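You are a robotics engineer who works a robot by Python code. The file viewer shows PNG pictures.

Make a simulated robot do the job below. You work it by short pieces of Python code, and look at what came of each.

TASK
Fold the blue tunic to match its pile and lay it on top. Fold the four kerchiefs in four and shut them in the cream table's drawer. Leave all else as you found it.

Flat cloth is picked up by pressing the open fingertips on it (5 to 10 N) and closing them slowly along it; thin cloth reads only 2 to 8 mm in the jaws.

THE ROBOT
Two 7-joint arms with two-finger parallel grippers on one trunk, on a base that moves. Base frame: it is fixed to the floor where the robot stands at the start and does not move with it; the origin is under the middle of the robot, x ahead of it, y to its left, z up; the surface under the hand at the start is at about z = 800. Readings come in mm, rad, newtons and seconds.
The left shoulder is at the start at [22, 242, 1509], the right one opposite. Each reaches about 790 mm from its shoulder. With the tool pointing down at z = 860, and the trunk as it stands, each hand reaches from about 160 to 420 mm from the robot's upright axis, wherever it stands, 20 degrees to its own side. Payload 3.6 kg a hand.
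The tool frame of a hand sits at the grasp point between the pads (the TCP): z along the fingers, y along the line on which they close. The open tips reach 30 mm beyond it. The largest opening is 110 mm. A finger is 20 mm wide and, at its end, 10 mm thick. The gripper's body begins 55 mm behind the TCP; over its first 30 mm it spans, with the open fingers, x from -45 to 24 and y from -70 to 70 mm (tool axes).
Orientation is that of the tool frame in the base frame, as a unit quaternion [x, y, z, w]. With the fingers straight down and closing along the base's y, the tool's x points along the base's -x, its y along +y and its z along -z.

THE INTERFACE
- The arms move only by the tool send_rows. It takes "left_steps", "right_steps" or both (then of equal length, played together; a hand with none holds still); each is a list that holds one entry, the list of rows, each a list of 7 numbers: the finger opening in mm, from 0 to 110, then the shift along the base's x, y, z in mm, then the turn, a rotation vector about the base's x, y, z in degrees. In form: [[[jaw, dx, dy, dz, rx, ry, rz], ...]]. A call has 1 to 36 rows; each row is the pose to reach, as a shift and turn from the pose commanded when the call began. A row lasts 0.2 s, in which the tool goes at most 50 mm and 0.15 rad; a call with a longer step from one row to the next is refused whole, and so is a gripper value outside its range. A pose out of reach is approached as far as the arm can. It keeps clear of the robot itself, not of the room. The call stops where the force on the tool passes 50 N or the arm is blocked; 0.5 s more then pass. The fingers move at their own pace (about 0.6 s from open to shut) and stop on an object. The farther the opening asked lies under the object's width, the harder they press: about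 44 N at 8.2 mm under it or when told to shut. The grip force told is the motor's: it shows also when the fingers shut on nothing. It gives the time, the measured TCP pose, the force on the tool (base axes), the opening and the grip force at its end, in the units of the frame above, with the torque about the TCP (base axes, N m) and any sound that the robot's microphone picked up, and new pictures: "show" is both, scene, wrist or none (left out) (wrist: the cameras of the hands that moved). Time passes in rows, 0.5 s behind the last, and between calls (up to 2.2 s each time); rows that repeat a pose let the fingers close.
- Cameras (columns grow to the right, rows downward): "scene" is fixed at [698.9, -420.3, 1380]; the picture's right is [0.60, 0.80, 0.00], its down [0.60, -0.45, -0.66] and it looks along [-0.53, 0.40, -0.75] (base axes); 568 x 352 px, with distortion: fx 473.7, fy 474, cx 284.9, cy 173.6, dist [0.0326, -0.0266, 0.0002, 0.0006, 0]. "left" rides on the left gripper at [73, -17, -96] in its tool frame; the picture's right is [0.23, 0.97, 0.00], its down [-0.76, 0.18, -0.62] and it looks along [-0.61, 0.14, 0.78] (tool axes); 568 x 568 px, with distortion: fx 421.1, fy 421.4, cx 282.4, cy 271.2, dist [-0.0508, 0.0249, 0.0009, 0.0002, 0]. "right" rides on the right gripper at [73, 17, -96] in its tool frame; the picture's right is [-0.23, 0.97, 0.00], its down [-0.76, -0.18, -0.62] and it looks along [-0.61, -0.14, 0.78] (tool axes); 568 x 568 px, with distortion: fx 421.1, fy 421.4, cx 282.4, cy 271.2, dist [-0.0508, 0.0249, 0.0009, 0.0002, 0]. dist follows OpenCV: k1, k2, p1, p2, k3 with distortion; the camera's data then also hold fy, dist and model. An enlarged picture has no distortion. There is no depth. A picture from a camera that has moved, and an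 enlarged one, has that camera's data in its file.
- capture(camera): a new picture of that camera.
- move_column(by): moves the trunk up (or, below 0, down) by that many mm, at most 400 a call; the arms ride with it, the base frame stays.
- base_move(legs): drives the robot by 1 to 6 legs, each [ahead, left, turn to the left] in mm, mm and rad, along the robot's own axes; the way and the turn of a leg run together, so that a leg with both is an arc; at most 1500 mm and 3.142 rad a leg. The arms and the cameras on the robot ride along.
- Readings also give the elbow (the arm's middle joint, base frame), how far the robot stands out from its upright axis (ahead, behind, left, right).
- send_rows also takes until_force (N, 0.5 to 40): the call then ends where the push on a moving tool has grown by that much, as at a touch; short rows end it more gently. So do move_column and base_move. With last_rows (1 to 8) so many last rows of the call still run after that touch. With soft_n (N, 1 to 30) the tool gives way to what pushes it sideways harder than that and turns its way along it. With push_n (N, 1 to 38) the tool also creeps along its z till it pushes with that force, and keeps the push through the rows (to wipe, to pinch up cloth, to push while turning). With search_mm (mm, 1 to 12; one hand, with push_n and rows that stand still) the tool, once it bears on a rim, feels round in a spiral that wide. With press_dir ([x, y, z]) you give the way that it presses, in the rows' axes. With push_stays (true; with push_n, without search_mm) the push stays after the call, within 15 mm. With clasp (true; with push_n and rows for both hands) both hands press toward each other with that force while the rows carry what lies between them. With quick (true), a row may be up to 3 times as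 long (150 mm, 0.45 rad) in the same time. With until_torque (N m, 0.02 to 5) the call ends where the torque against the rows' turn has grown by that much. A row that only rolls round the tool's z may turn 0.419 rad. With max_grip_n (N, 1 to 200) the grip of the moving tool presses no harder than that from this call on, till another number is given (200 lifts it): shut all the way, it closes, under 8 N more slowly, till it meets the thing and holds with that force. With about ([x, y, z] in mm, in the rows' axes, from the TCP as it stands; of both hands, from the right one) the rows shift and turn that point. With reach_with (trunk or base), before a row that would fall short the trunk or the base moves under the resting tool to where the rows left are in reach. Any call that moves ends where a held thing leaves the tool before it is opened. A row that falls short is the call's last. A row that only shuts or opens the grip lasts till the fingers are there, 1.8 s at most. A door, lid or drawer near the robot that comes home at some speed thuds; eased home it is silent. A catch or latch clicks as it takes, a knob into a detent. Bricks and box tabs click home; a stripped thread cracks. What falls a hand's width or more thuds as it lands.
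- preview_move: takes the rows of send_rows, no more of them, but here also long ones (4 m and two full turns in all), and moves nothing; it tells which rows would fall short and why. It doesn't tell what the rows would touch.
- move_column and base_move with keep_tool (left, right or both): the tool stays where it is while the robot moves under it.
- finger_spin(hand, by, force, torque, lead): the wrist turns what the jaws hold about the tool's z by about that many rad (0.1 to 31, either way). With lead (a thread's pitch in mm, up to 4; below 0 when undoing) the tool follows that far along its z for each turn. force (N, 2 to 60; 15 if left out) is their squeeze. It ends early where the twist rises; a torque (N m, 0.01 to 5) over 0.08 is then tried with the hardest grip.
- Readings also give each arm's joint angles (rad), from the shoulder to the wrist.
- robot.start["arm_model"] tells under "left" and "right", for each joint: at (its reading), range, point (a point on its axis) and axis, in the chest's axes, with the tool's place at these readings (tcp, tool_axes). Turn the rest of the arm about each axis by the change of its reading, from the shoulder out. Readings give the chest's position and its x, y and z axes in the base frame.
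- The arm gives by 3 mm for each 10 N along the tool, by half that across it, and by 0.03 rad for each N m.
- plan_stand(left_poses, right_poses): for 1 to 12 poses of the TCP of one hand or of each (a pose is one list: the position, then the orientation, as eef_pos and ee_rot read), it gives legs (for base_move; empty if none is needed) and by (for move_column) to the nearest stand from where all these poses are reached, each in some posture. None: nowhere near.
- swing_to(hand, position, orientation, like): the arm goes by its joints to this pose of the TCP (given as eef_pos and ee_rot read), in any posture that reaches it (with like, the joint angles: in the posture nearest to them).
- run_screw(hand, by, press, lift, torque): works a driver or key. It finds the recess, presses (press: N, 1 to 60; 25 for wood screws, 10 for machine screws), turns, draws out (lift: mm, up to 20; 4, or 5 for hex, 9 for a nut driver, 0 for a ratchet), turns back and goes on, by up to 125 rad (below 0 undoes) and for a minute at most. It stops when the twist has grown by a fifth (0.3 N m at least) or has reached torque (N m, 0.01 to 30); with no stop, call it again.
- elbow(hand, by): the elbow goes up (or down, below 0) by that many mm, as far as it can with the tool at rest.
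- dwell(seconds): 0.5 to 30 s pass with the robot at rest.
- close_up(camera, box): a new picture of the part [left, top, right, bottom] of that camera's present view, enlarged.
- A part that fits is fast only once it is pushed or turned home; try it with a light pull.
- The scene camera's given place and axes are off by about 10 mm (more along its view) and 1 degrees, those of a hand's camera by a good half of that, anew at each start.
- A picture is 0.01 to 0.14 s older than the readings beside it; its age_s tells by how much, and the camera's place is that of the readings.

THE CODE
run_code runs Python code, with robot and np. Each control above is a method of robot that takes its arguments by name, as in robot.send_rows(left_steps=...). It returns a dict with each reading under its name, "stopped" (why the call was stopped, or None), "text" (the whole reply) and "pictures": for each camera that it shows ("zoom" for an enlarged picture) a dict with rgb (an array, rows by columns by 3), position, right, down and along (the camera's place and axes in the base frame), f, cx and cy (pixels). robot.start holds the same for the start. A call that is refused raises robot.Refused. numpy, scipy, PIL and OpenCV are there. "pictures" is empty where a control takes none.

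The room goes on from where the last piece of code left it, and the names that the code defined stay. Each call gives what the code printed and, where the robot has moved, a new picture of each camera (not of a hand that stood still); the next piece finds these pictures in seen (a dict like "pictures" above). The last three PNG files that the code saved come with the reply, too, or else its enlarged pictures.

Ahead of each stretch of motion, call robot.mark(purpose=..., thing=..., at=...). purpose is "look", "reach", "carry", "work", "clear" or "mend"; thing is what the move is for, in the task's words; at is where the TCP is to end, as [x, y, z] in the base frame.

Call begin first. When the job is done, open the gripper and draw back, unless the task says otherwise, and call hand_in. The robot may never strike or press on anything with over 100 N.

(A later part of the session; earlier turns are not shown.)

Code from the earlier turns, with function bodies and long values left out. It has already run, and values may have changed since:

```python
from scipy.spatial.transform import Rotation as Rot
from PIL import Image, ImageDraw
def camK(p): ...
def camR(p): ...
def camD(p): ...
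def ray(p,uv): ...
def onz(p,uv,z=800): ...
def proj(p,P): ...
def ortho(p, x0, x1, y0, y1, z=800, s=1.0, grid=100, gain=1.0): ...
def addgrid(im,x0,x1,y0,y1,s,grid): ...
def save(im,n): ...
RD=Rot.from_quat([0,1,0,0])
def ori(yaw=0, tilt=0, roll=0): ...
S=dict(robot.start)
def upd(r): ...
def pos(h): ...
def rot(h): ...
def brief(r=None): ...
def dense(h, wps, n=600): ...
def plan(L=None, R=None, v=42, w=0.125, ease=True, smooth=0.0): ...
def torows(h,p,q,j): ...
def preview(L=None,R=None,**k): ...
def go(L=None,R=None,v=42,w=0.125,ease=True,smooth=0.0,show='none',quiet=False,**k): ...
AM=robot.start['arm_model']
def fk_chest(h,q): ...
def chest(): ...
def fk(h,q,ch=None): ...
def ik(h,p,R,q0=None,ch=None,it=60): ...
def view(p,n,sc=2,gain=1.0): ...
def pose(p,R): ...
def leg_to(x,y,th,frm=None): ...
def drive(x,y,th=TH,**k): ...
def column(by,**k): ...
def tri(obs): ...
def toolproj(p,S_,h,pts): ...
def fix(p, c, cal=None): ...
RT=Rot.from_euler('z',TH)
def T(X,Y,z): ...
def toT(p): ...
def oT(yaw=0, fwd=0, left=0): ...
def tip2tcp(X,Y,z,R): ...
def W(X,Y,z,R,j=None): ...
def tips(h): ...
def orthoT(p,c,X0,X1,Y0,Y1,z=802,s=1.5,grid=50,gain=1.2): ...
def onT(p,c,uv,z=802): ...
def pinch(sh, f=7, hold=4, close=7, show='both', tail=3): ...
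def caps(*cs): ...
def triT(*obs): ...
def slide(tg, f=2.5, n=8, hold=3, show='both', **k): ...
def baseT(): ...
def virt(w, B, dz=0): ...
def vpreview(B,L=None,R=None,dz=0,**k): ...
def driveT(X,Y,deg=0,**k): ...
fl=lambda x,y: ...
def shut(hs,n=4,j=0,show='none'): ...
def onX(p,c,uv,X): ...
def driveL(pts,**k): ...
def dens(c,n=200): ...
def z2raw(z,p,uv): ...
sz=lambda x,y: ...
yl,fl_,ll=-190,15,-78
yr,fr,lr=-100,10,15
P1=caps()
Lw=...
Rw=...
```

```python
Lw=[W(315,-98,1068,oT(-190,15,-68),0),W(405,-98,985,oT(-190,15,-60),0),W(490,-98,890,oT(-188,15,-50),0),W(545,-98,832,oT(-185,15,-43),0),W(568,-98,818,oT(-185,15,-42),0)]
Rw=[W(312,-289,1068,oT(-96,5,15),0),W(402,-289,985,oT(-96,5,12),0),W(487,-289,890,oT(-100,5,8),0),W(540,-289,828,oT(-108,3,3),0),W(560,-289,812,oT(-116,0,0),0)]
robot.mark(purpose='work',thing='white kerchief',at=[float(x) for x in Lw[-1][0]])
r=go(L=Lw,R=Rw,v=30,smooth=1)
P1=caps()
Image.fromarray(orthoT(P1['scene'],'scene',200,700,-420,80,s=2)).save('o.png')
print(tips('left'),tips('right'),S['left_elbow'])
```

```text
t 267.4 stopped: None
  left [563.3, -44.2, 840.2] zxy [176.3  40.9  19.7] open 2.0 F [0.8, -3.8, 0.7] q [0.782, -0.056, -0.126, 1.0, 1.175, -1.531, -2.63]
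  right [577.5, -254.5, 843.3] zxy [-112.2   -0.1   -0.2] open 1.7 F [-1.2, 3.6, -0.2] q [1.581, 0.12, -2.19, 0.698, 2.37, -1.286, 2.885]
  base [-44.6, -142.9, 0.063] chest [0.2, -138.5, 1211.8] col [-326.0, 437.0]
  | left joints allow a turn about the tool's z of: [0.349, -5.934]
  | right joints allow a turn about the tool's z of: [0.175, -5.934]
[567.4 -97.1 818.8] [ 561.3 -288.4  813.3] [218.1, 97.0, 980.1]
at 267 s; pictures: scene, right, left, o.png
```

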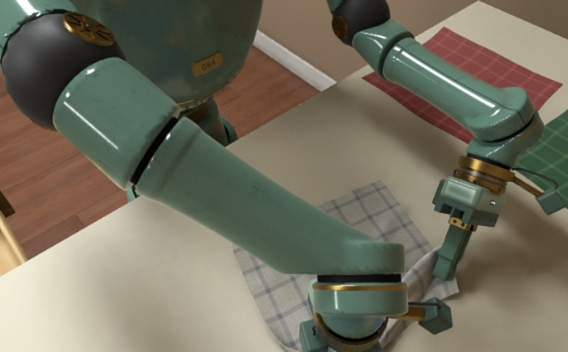

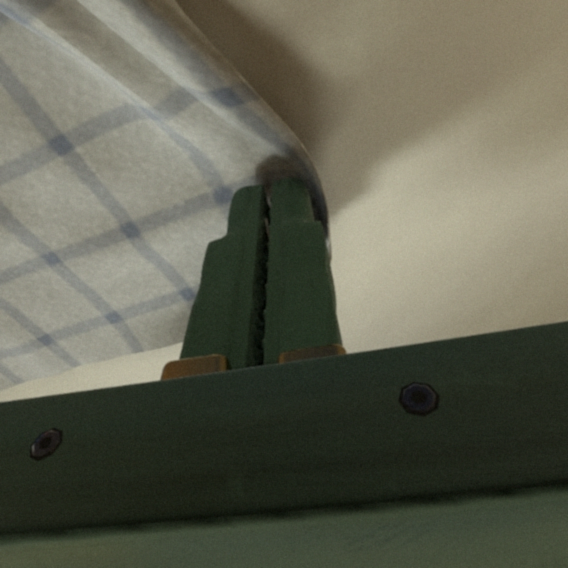

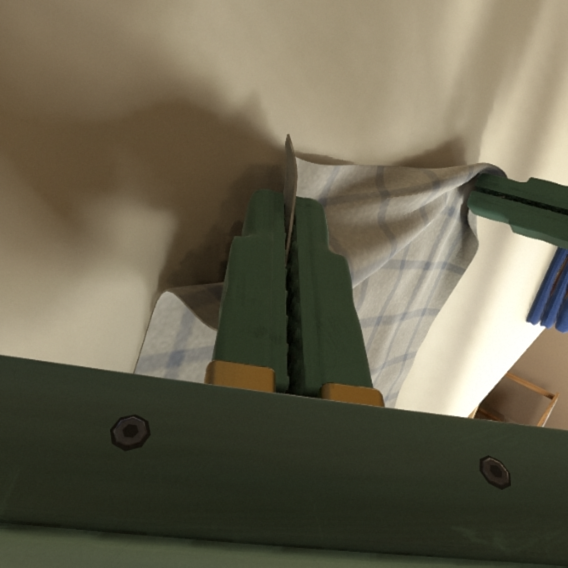

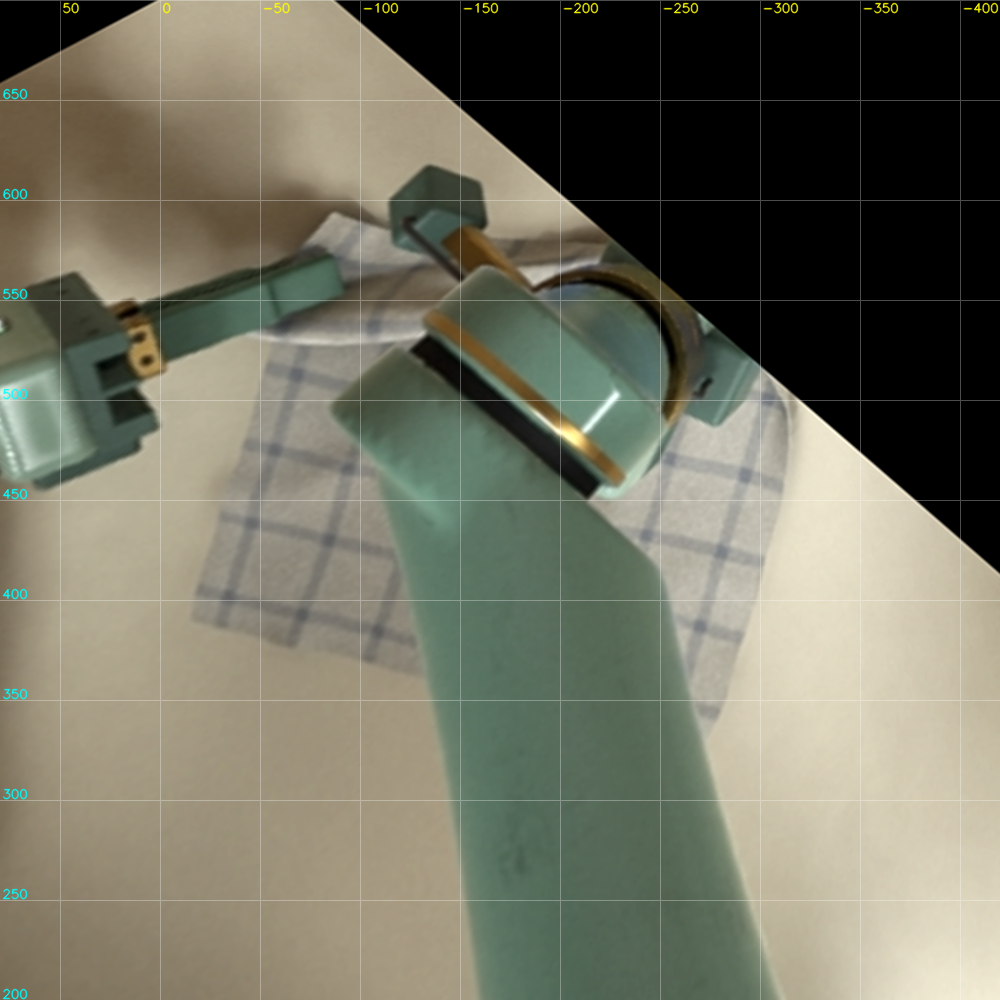

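```python
Rl=Rot.from_euler('z',22,degrees=True)*rot('left')
Lw=[W(628,-109,818,Rl,0)];Rw=[W(561,-289,809,rot('right'),0)]
preview(L=Lw,R=Rw)
robot.mark(purpose='work',thing='white kerchief',at=[float(x) for x in Lw[-1][0]])
r=go(L=Lw,R=Rw,v=25)
P1=caps()
Image.fromarray(orthoT(P1['scene'],'scene',250,750,-420,80,s=2)).save('o.png')
print(tips('left'),tips('right'),S['left_elbow'])
```

```text
5 rows: every row is in reach
t 269.1 stopped: None
  left [618.7, -56.8, 838.5] zxy [-161.6   40.7   19.4] open 2.0 F [-0.3, -2.3, 0.5] q [0.864, -0.126, -0.166, 0.84, 0.836, -1.138, -2.396]
  right [576.9, -256.5, 837.2] zxy [-112.2   -0.2   -0.4] open 1.7 F [0.5, 1.9, 0.3] q [1.567, 0.117, -2.185, 0.684, 2.36, -1.285, 2.88]
  base [-44.6, -142.9, 0.063] chest [0.7, -138.4, 1211.8] col [-326.0, 437.0]
  | left joints allow a turn about the tool's z of: [0.698, -5.585]
  | right joints allow a turn about the tool's z of: [0.175, -5.934]
[ 628.7 -108.6  817. ] [ 560.5 -290.4  807.2] [235.0, 75.0, 1000.0]
at 269 s; pictures: scene, right, left, o.png
```

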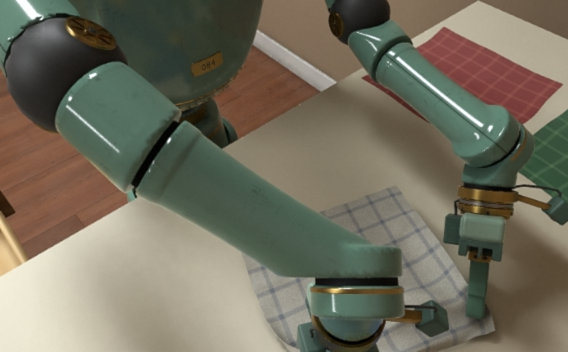

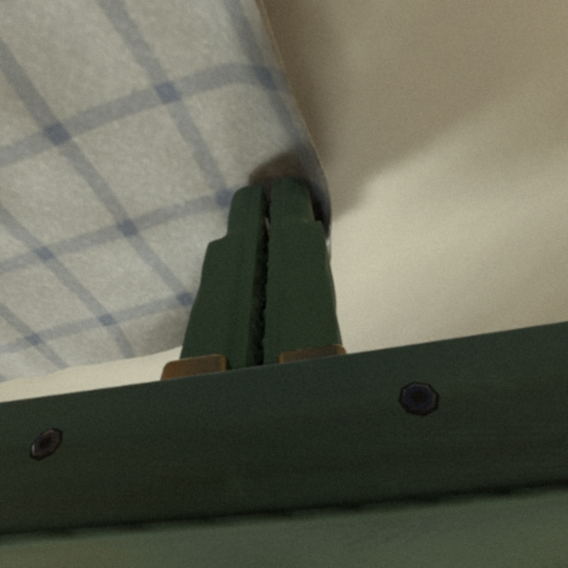

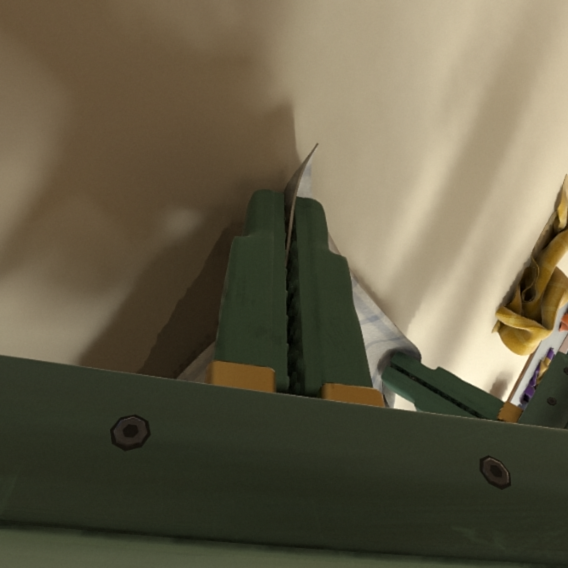

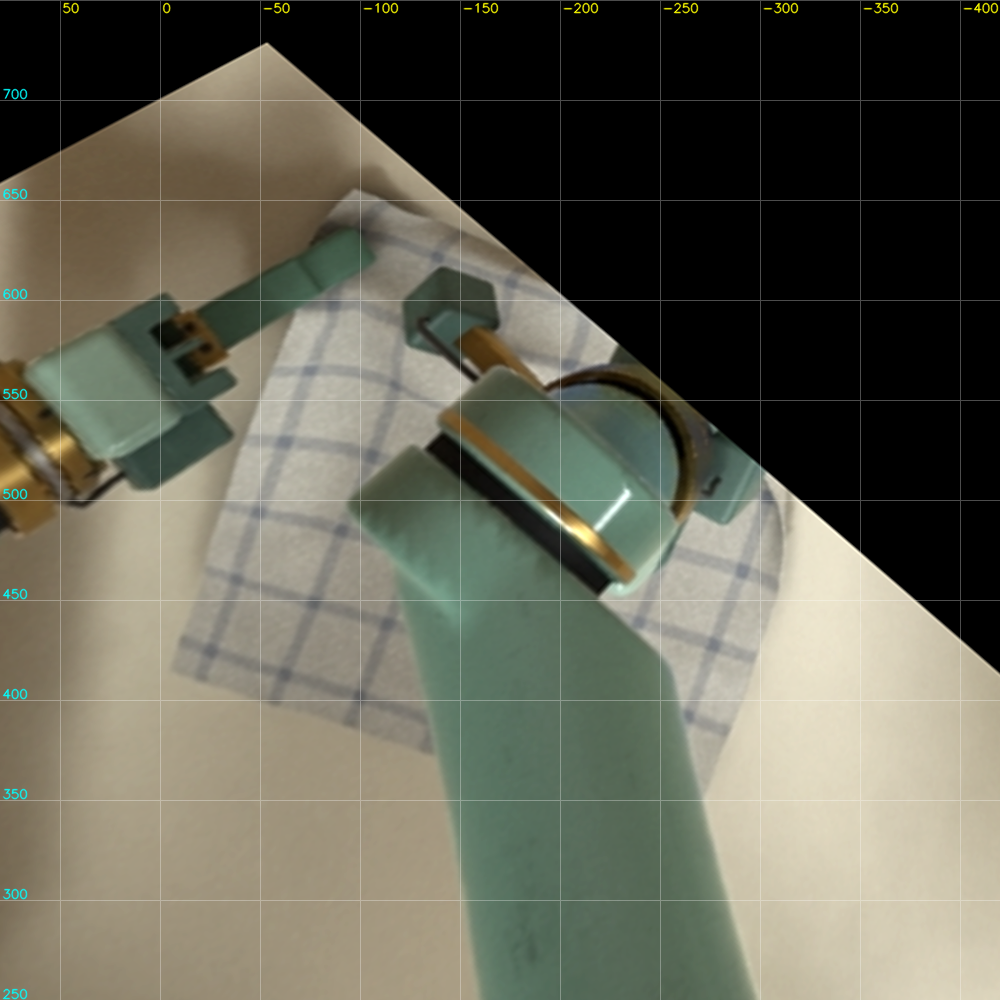

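```python
robot.mark(purpose='work',thing='white kerchief',at=[float(x) for x in pos('right')+[20,-14,-3]])
r=slide({'right':(20,-16,0,50)},f=3,n=6,hold=3)
P1=caps('right','left');view(P1['right'],'r.png')
```

```text
t 271.3 stopped: None
  left [618.4, -56.6, 838.9] zxy [-161.6   40.7   19.6] open 1.7 F [0.3, -0.2, 0.3] q [0.862, -0.126, -0.168, 0.841, 0.833, -1.138, -2.395]
  right [597.2, -271.4, 831.8] zxy [-112.4   -0.1   -0.2] open 49.9 F [-1.2, 0.3, 4.2] q [1.443, -0.007, -2.105, 0.271, 2.426, -1.412, 2.69]
  base [-44.6, -142.9, 0.063] chest [0.2, -138.5, 1211.9] col [-326.0, 437.0]
  | right joints allow a turn about the tool's z of: [0.349, -5.585]
  tips [[579.9, -306.4, 801.8]]
at 271 s; pictures: scene, right, r.png
```

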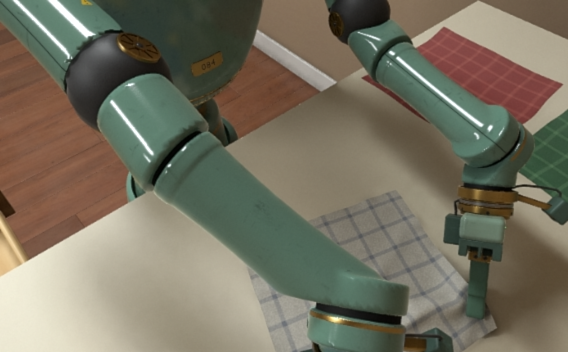

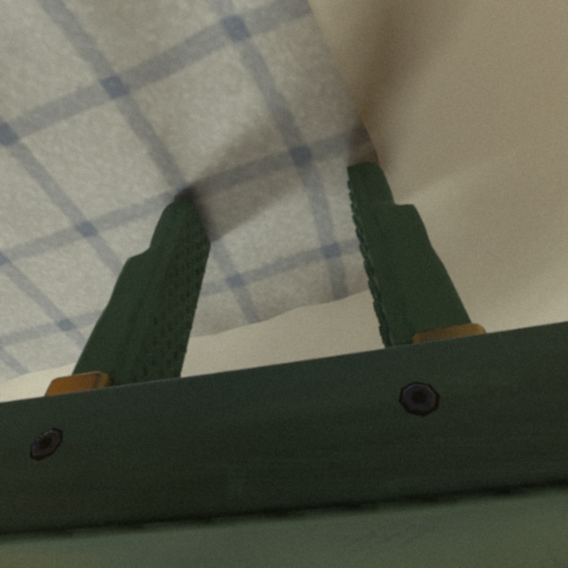

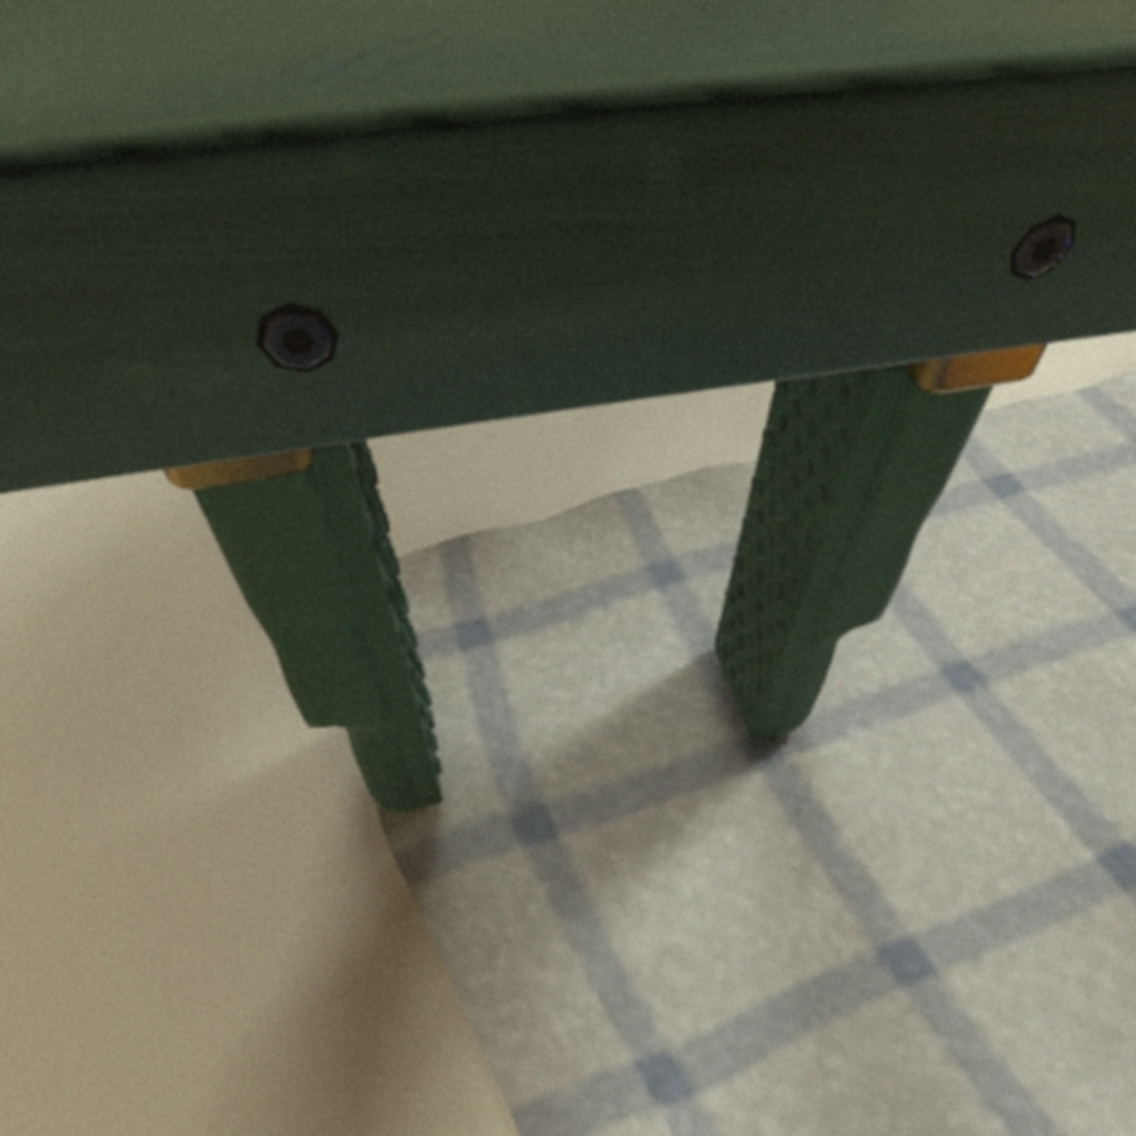

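```python
Rl=rot('left')
robot.mark(purpose='clear',thing='white kerchief',at=[float(x) for x in T(600,-60,880)])
shut(['left'],n=2,j=14)
Lw=[W(616,-88,823,Rl,16),W(598,-58,845,Rl,24),W(535,-62,915,oT(-108),38)]
Rr=rot('right')
Rw=[W(577,-306,822,Rr,50),W(555,-304,855,Rr,46),W(468,-292,915,oT(-108),38)]
preview(L=Lw,R=Rw)
robot.mark(purpose='reach',thing='white kerchief',at=[float(x) for x in Lw[-1][0]])
r=go(L=Lw,R=Rw,v=30,smooth=.7)
P1=caps()
ims=[orthoT(P1[c],c,280,720,-420,60,s=2) for c in('scene','left','right')]
for im,n in zip(ims,'abc'): Image.fromarray(im).save(n+'.png')
```

```text
open [13.6] grip [0.1] None
12 rows: every row is in reach
t 275.2 stopped: None
  left [538.1, -30.6, 944.9] zxy [-104.4    0.    -0.2] open 37.7 F [0.4, 0.1, -0.2] q [1.056, -0.286, -0.117, 0.997, 0.946, -2.552, -0.592]
  right [484.0, -264.4, 944.0] zxy [-104.4    0.2   -0.1] open 37.7 F [-0.3, -0.3, -0.1] q [2.117, 0.283, -2.501, 1.559, 2.388, -0.995, 3.018]
  base [-44.6, -142.9, 0.063] chest [0.8, -138.6, 1211.9] col [-326.0, 437.0]
  | left joints allow a turn about the tool's z of: [2.618, -3.665]
  | right joints allow a turn about the tool's z of: [0.0, -6.283]
at 275 s; pictures: scene, right, left, a.png, b.png, c.png
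```

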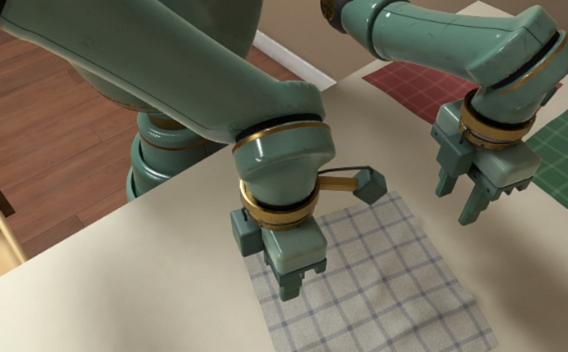

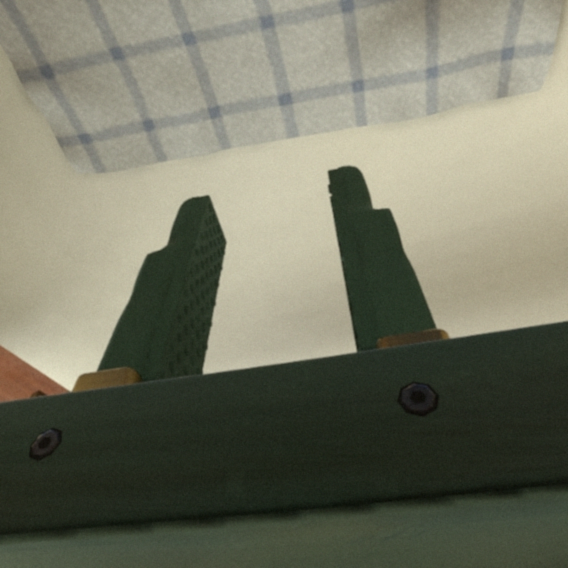

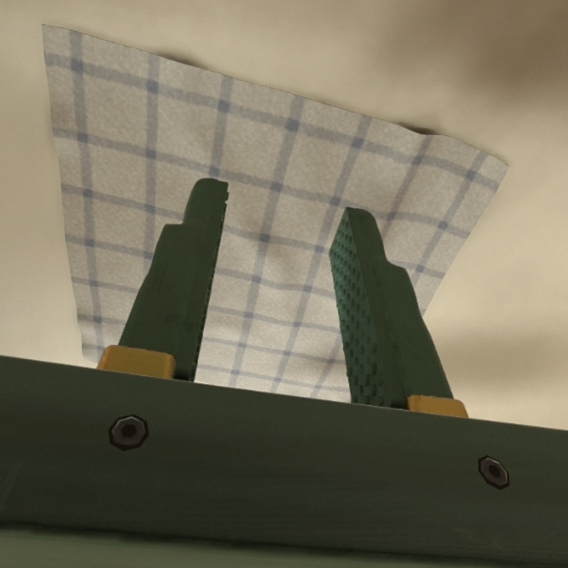

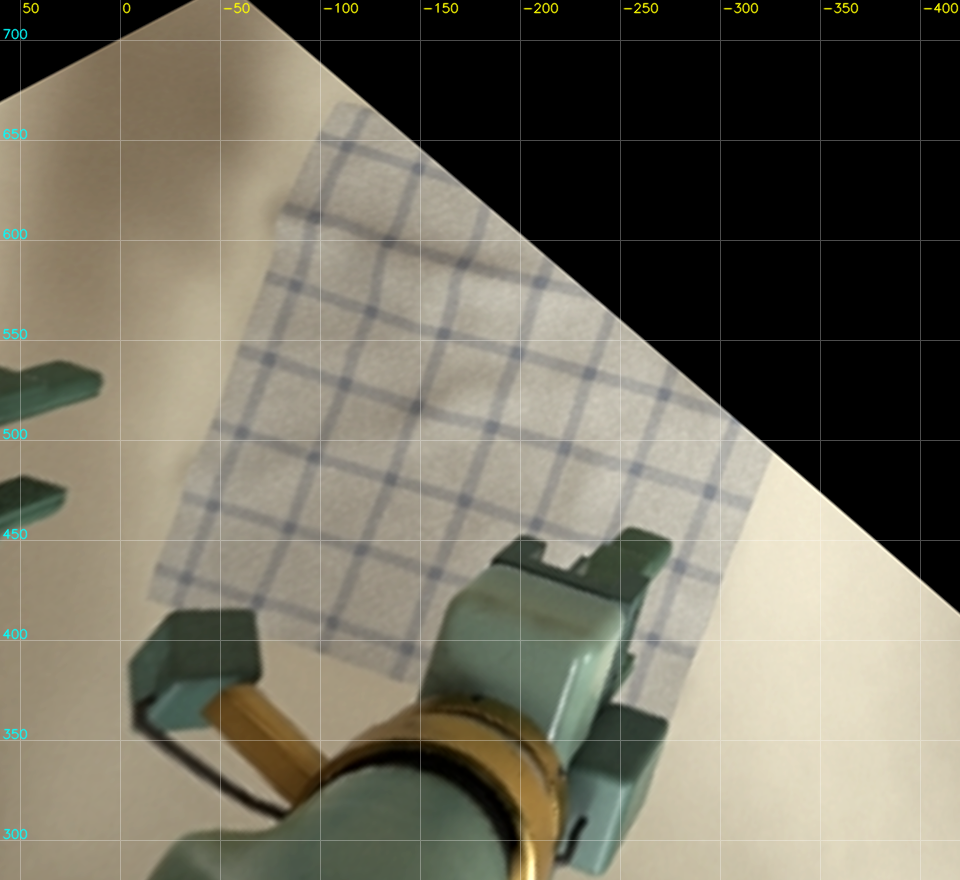

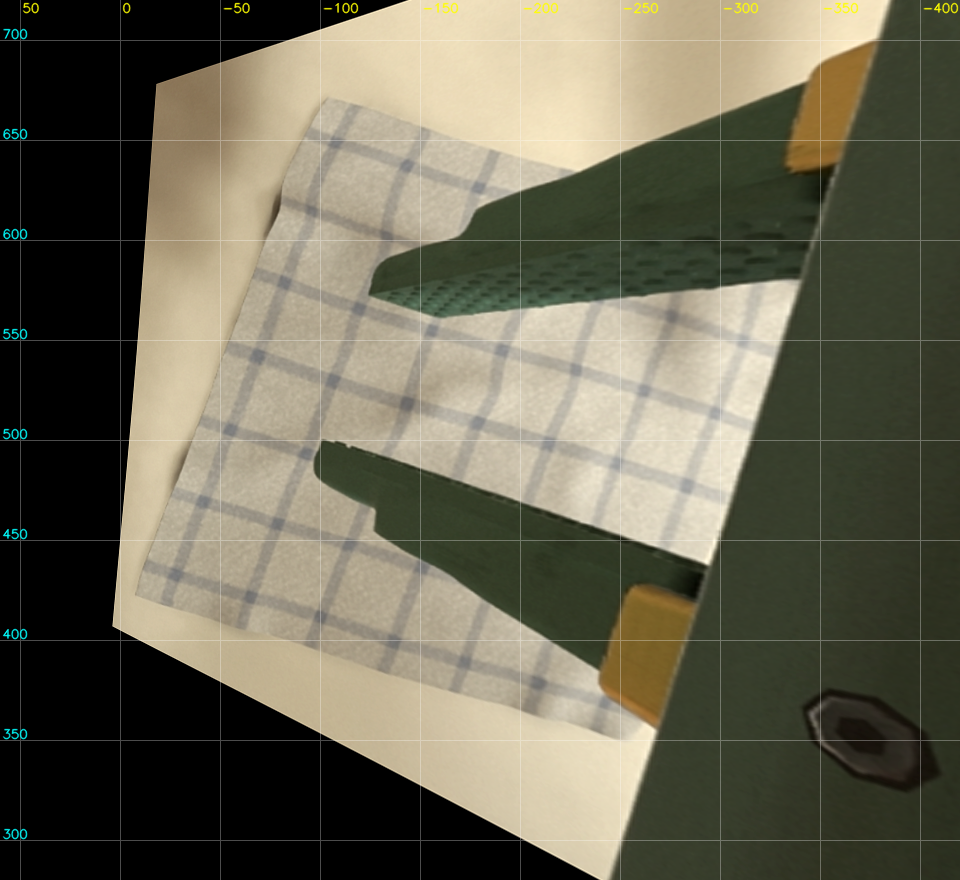

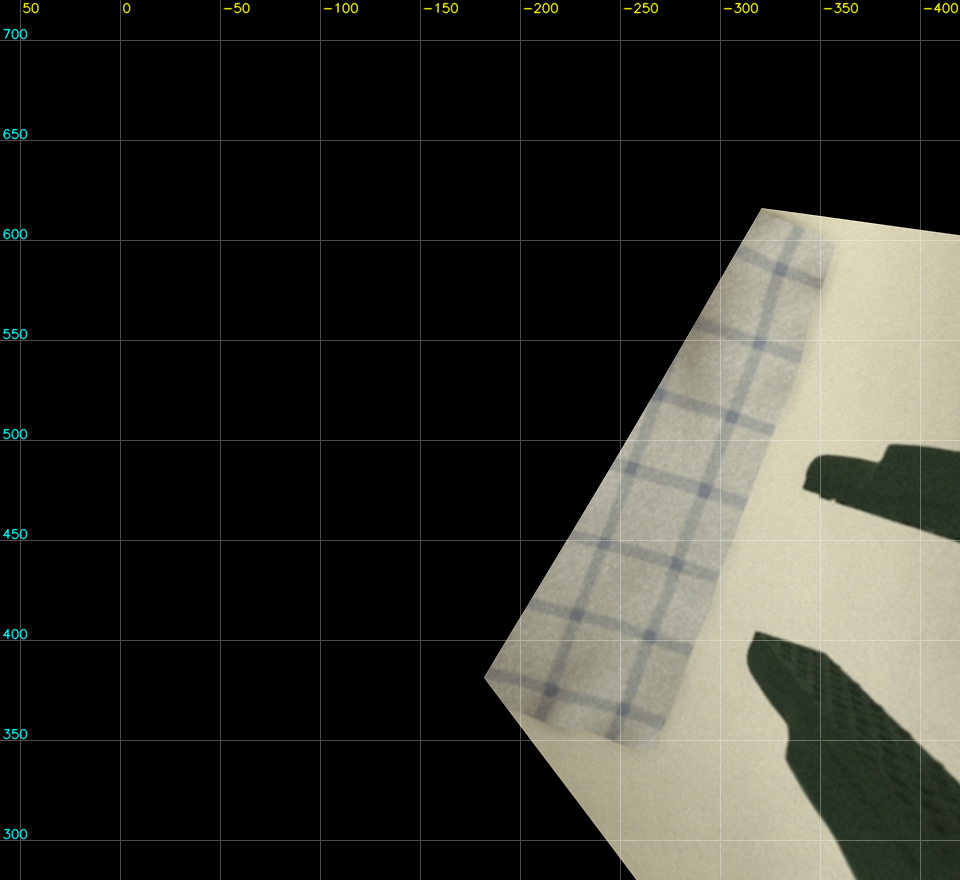

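```python
Rp=oT(-107)
Lw=[W(541,-75,835,Rp,36),W(541,-75,811,Rp,36)];Rw=[W(475,-293,835,Rp,36),W(475,-293,811,Rp,36)]
preview(L=Lw,R=Rw)
robot.mark(purpose='reach',thing='white kerchief',at=[float(x) for x in Lw[-1][0]])
go(L=Lw,R=Rw,v=35,quiet=True)
r=pinch({'left':(0,0),'right':(0,0)},f=7,hold=4,close=7,tail=2)
```

```text
4 rows: every row is in reach
t 279.8 stopped: None
  left [544.7, -42.8, 833.4] zxy [-104.     0.1    0.3] open 2.0 F [0.3, -0.6, 6.0] q [1.079, -0.22, -0.367, 0.595, 0.775, -1.888, -0.888]
  right [492.1, -263.9, 832.1] zxy [-103.5   -0.1   -0.1] open 2.0 F [-0.3, -0.2, 7.9] q [1.806, 0.239, -2.473, 1.333, 2.225, -0.899, 2.972]
  base [-44.6, -142.9, 0.063] chest [-0.4, -138.4, 1212.3] col [-326.0, 437.0]
  | left joints allow a turn about the tool's z of: [2.094, -4.014]
  | right joints allow a turn about the tool's z of: [0.0, -6.109]
  grip [43.9, 44.0] [[541.3, -74.9, 803.4], [475.5, -292.7, 802.1]]
at 280 s; pictures: scene, right, left
```

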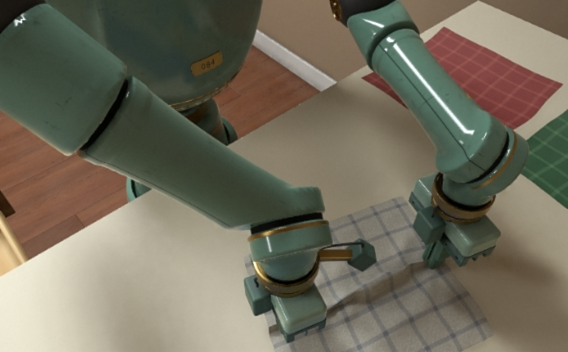

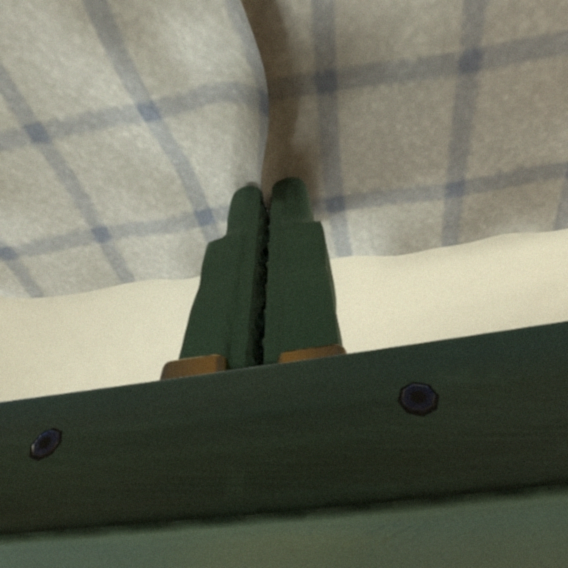

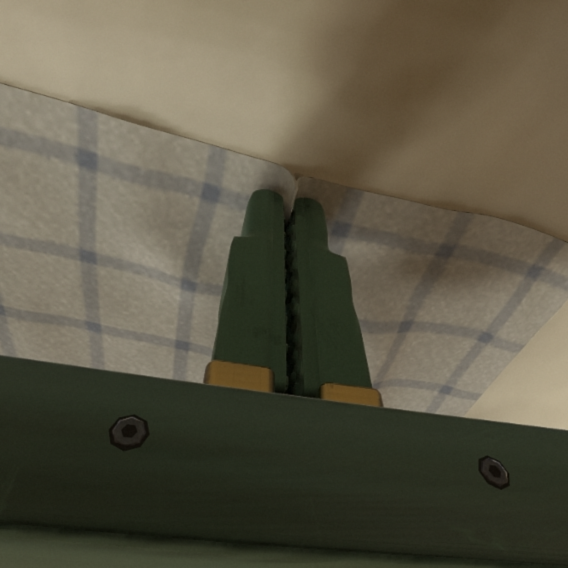

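```python
def bar(X,Y,z,a,hs,lean,yl=-90,yr=-90,j=0):
    Ra=Rot.from_euler('z',a,degrees=True);d=Ra.apply([0,hs,0])
    f=lambda y:RT*Ra*Rot.from_euler('y',-lean,degrees=True)*Rot.from_euler('z',y,degrees=True)*RD
    return W(X+d[0],Y+d[1],z,f(yl),j),W(X-d[0],Y-d[1],z,f(yr),j)
def bars(lst,**k):
    ws=[bar(*x,**k) for x in lst];return [w[0] for w in ws],[w[1] for w in ws]
hs=114.3
Lw,Rw=bars([(508,-184,860,-16,hs,2),(505,-195,950,-8,hs,12)])
L2,R2=bars([(470,-205,915,-4,hs,22),(410,-215,860,0,hs,33),(360,-220,825,0,hs,40),(335,-220,814,0,hs,41)])
preview(L=Lw+L2,R=Rw+R2)
robot.mark(purpose='work',thing='white kerchief',at=[float(x) for x in L2[-1][0]])
r=go(L=Lw,R=Rw,v=32,smooth=.7)
P1=caps();view(P1['left'],'l.png',1)
```

```text
11 rows: right hand would fall short: row 5, 6, 7, 8, 9, 10, 11 (row 5: joint 3, 7 at its end (1 is at the shoulder); short by 16.0 mm and 0.105 rad; another posture of the arm reaches the last pose; with reach_with the robot looks for a place from which the rows are in reach)
t 281.5 stopped: None
  left [518.1, -49.5, 976.0] zxy [-94.6  12.   -0.2] open 2.0 F [0.4, 0.0, -0.1] q [0.923, -0.209, -0.333, 1.382, 1.154, -2.641, -0.201]
  right [500.1, -278.3, 977.1] zxy [-94.8  11.9   0. ] open 2.0 F [-0.4, -0.4, 0.0] q [2.243, 0.314, -2.548, 1.702, 2.121, -0.857, 3.016]
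  base [-44.6, -142.9, 0.063] chest [0.4, -138.4, 1212.8] col [-326.0, 437.0]
  | left joints allow a turn about the tool's z of: [2.967, -1.222]
  | right joints allow a turn about the tool's z of: [0.0, -6.283]
at 282 s; pictures: scene, right, left, l.png
```

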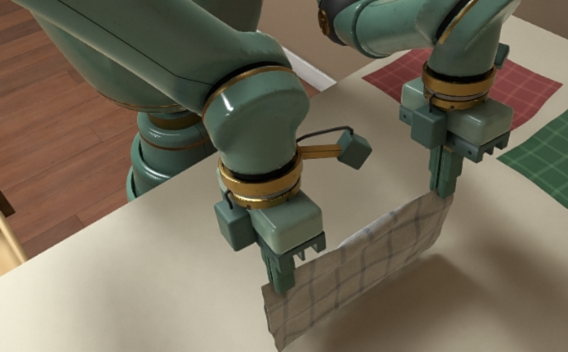

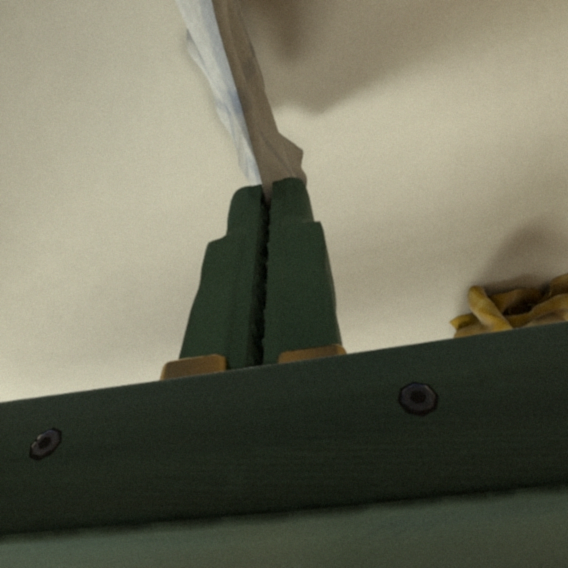

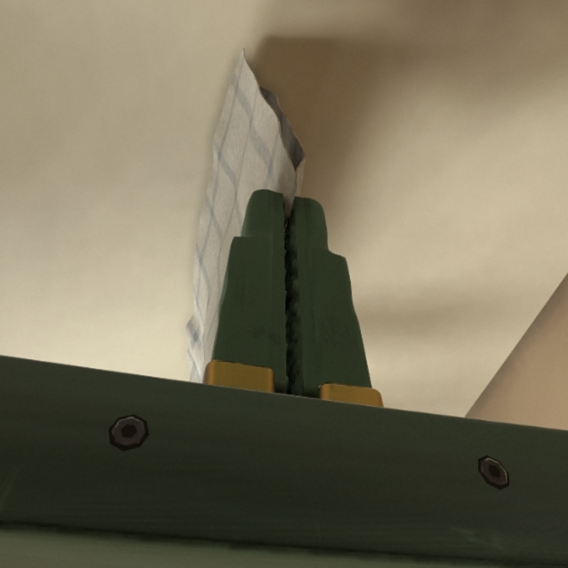

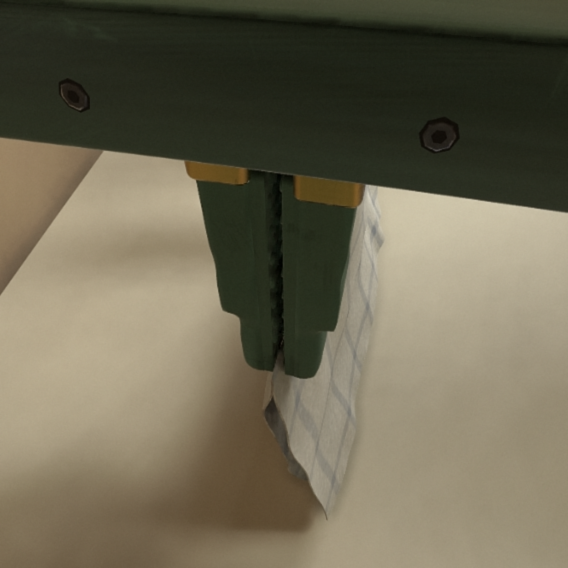

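```python
for a,Xe,Ye in [(15,370,-230),(30,380,-240),(45,390,-270),(30,380,-200),(0,380,-140),(15,380,-150)]:
    u=np.array([np.cos(np.radians(a)),np.sin(np.radians(a))])
    e=np.array([Xe,Ye])
    L2,R2=bars([(*(e+125*u),922,a*.7,hs,20),(*(e+70*u),862,a,hs,32),(*(e+25*u),826,a,hs,39),(*e,814,a,hs,41)])
    print(a,Xe,Ye,end=' ');preview(L=L2,R=R2)
```

```text
15 370 -230 9 rows: every row is in reach
30 380 -240 10 rows: every row is in reach
45 390 -270 12 rows: every row is in reach
30 380 -200 10 rows: every row is in reach
0 380 -140 7 rows: right hand would fall short: row 2, 3, 4, 5, 6, 7 (row 2: joint 3, 7 at its end (1 is at the shoulder); short by 37.0 mm and 0.122 rad; another posture of the arm reaches the last pose; with reach_with the robot looks for a place from which the rows are in reach)
15 380 -150 9 rows: right hand would fall short: row 5, 6, 7, 8, 9 (row 5: joint 3, 7 at its end (1 is at the shoulder); short by 30.0 mm and 0.087 rad; another posture of the arm reaches the last pose; with reach_with the robot looks for a place from which the rows are in reach)
at 282 s; pictures: scene
```

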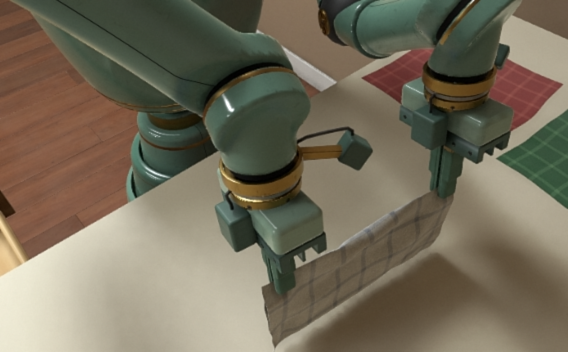

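```python
a=18;u=np.array([np.cos(np.radians(a)),np.sin(np.radians(a))]);e=np.array([378,-233])
L2,R2=bars([(*(e+125*u),925,a*.75,hs,20),(*(e+70*u),864,a,hs,32),(*(e+25*u),827,a,hs,39),(*e,814,a,hs,41)])
p=preview(L=L2,R=R2)
if 'every row' in p['text']:
    robot.mark(purpose='work',thing='white kerchief',at=[float(x) for x in L2[-1][0]])
    r=go(L=L2,R=R2,v=28,smooth=.7)
    P1=caps();Image.fromarray(orthoT(P1['scene'],'scene',250,650,-420,0,s=2.2)).save('o.png')
    print(tips('left'),tips('right'))
```

```text
9 rows: every row is in reach
t 285.1 stopped: None
  left [331.2, -111.7, 836.4] zxy [-68.4  40.8  -0. ] open 2.0 F [0.7, 0.0, -0.1] q [0.377, 0.042, -1.14, 1.859, 0.342, -2.264, 0.555]
  right [414.2, -323.8, 835.8] zxy [-68.5  41.2   0. ] open 2.0 F [-0.7, -1.2, 0.0] q [0.855, 1.011, -1.428, 2.103, 0.496, -1.059, 3.014]
  base [-44.6, -142.9, 0.063] chest [0.6, -138.6, 1212.0] col [-326.0, 437.0]
  | left joints allow a turn about the tool's z of: [4.538, -1.047]
  | right joints allow a turn about the tool's z of: [1.222, -6.283]
[ 342.6 -125.   813.7] [ 413.  -341.6  813.2]
at 285 s; pictures: scene, right, left, o.png
```

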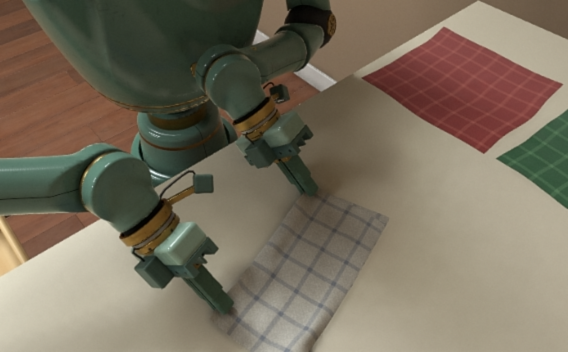

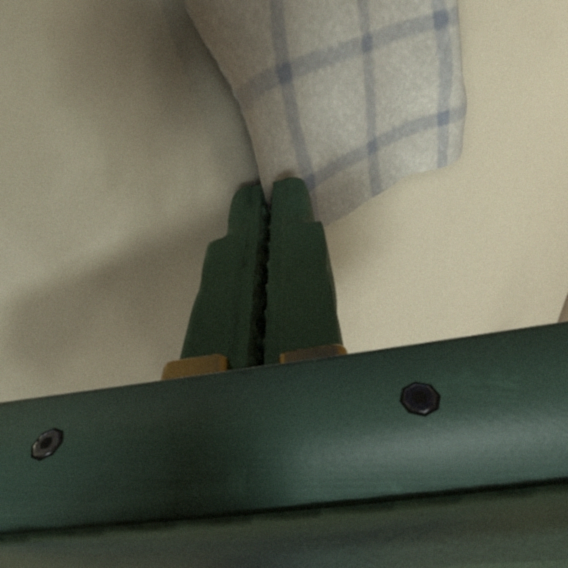

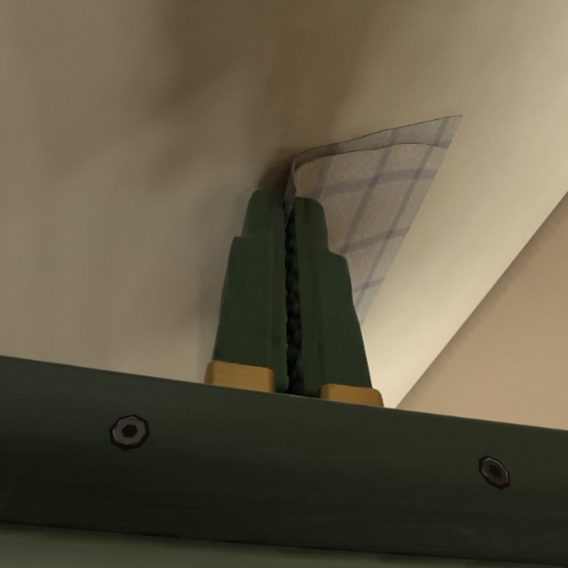

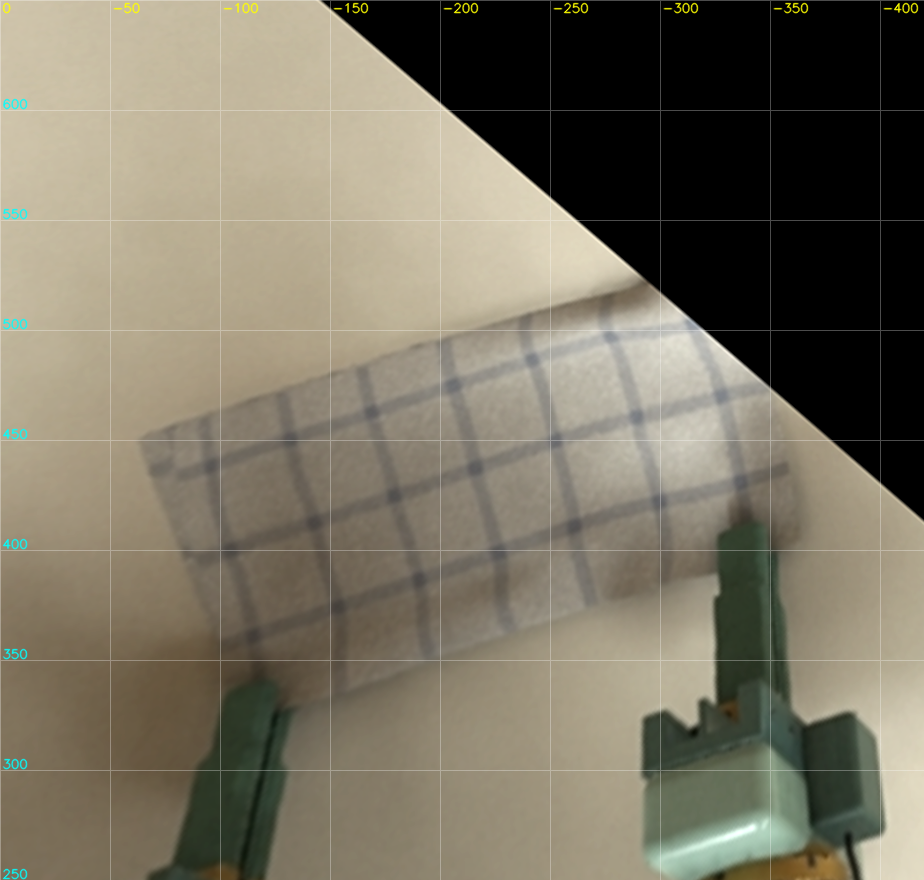

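```python
robot.mark(purpose='clear',thing='white kerchief',at=[float(x) for x in T(380,-350,860)])
shut(['left','right'],n=2,j=10)
La,Ra=bars([(*(e-22*u),821,a,hs,41)],j=14);Lb,Rb=bars([(*(e-34*u),850,a,hs,36)],j=24)
Lw=La+Lb+[W(350,20,930,oT(-80,10,-10),36)]
Rw=Ra+Rb+[W(412,-224,905,oT(18),42)]
p=preview(L=Lw,R=Rw)
if 'every row' in p['text']:
    robot.mark(purpose='reach',thing='white kerchief',at=[float(x) for x in Rw[-1][0]])
    r=go(L=Lw,R=Rw,v=30,smooth=.5)
    P1=caps()
    for c,n in(('scene','a'),('right','c')): Image.fromarray(orthoT(P1[c],c,250,650,-420,0,z=804,s=2.2)).save(n+'.png')
```

```text
open [9.9, 9.6] grip [0.1, 0.0] None
16 rows: left hand would fall short: row 10, 11, 12, 13, 14, 15, 16 (row 10: the arm would meet the robot's body; short by 12.0 mm and 0.035 rad; another posture of the arm reaches the last pose; with reach_with the robot looks for a place from which the rows are in reach)
at 286 s; pictures: scene, right, left
```

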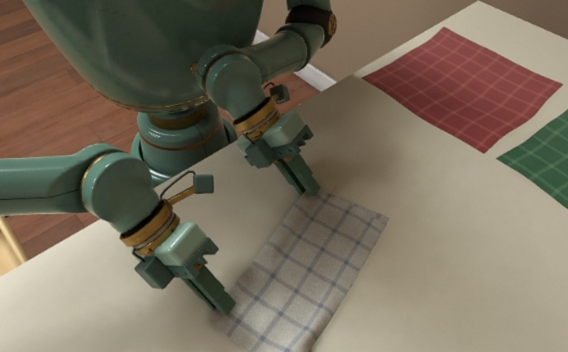

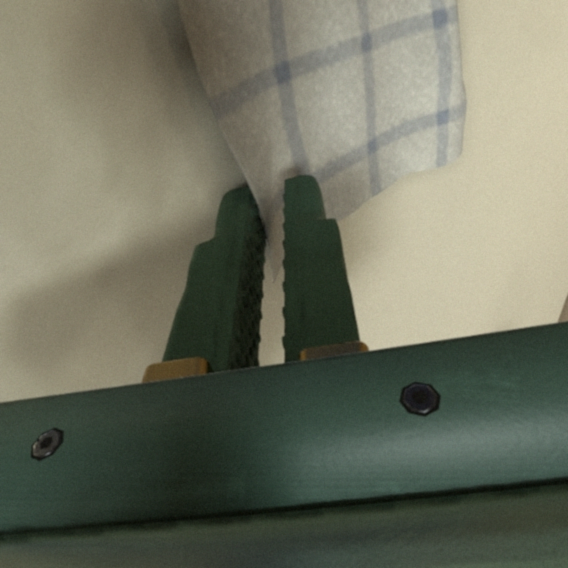

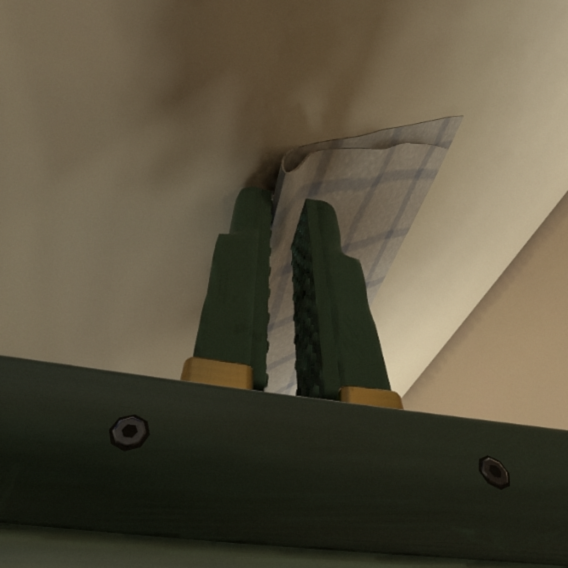

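```python
for pk in [W(430,20,930,oT(-75,20,-10),36),W(450,60,930,oT(-70,25,-10),36),W(470,60,920,oT(-70,15,0),36)]:
    Lw=La+Lb+[pk]
    p=preview(L=Lw,R=Rw)
    if 'every row' in p['text']: break
if 'every row' in p['text']:
    robot.mark(purpose='reach',thing='white kerchief',at=[float(x) for x in Rw[-1][0]])
    r=go(L=Lw,R=Rw,v=30,smooth=.5)
    P1=caps()
    for c,n in(('scene','a'),('right','c')): Image.fromarray(orthoT(P1[c],c,250,650,-420,0,z=804,s=2.2)).save(n+'.png')
```

```text
16 rows: every row is in reach
t 290.8 stopped: None
  left [417.4, 49.7, 958.2] zxy [-67.7  16.3 -15.2] open 33.9 F [0.3, -0.1, 0.1] q [0.719, 0.511, -0.609, 2.075, 1.529, -2.267, 0.396]
  right [424.5, -199.0, 935.4] zxy [21.3  0.2 -0. ] open 41.5 F [-0.3, -0.5, -0.2] q [1.424, 0.456, -1.491, 1.717, 1.937, -1.902, 1.557]
  base [-44.6, -142.9, 0.063] chest [0.1, -138.5, 1213.2] col [-326.0, 437.0]
  | left joints allow a turn about the tool's z of: [3.316, -2.618]
  | right joints allow a turn about the tool's z of: [1.571, -4.887]
at 291 s; pictures: scene, right, left, a.png, c.png
```

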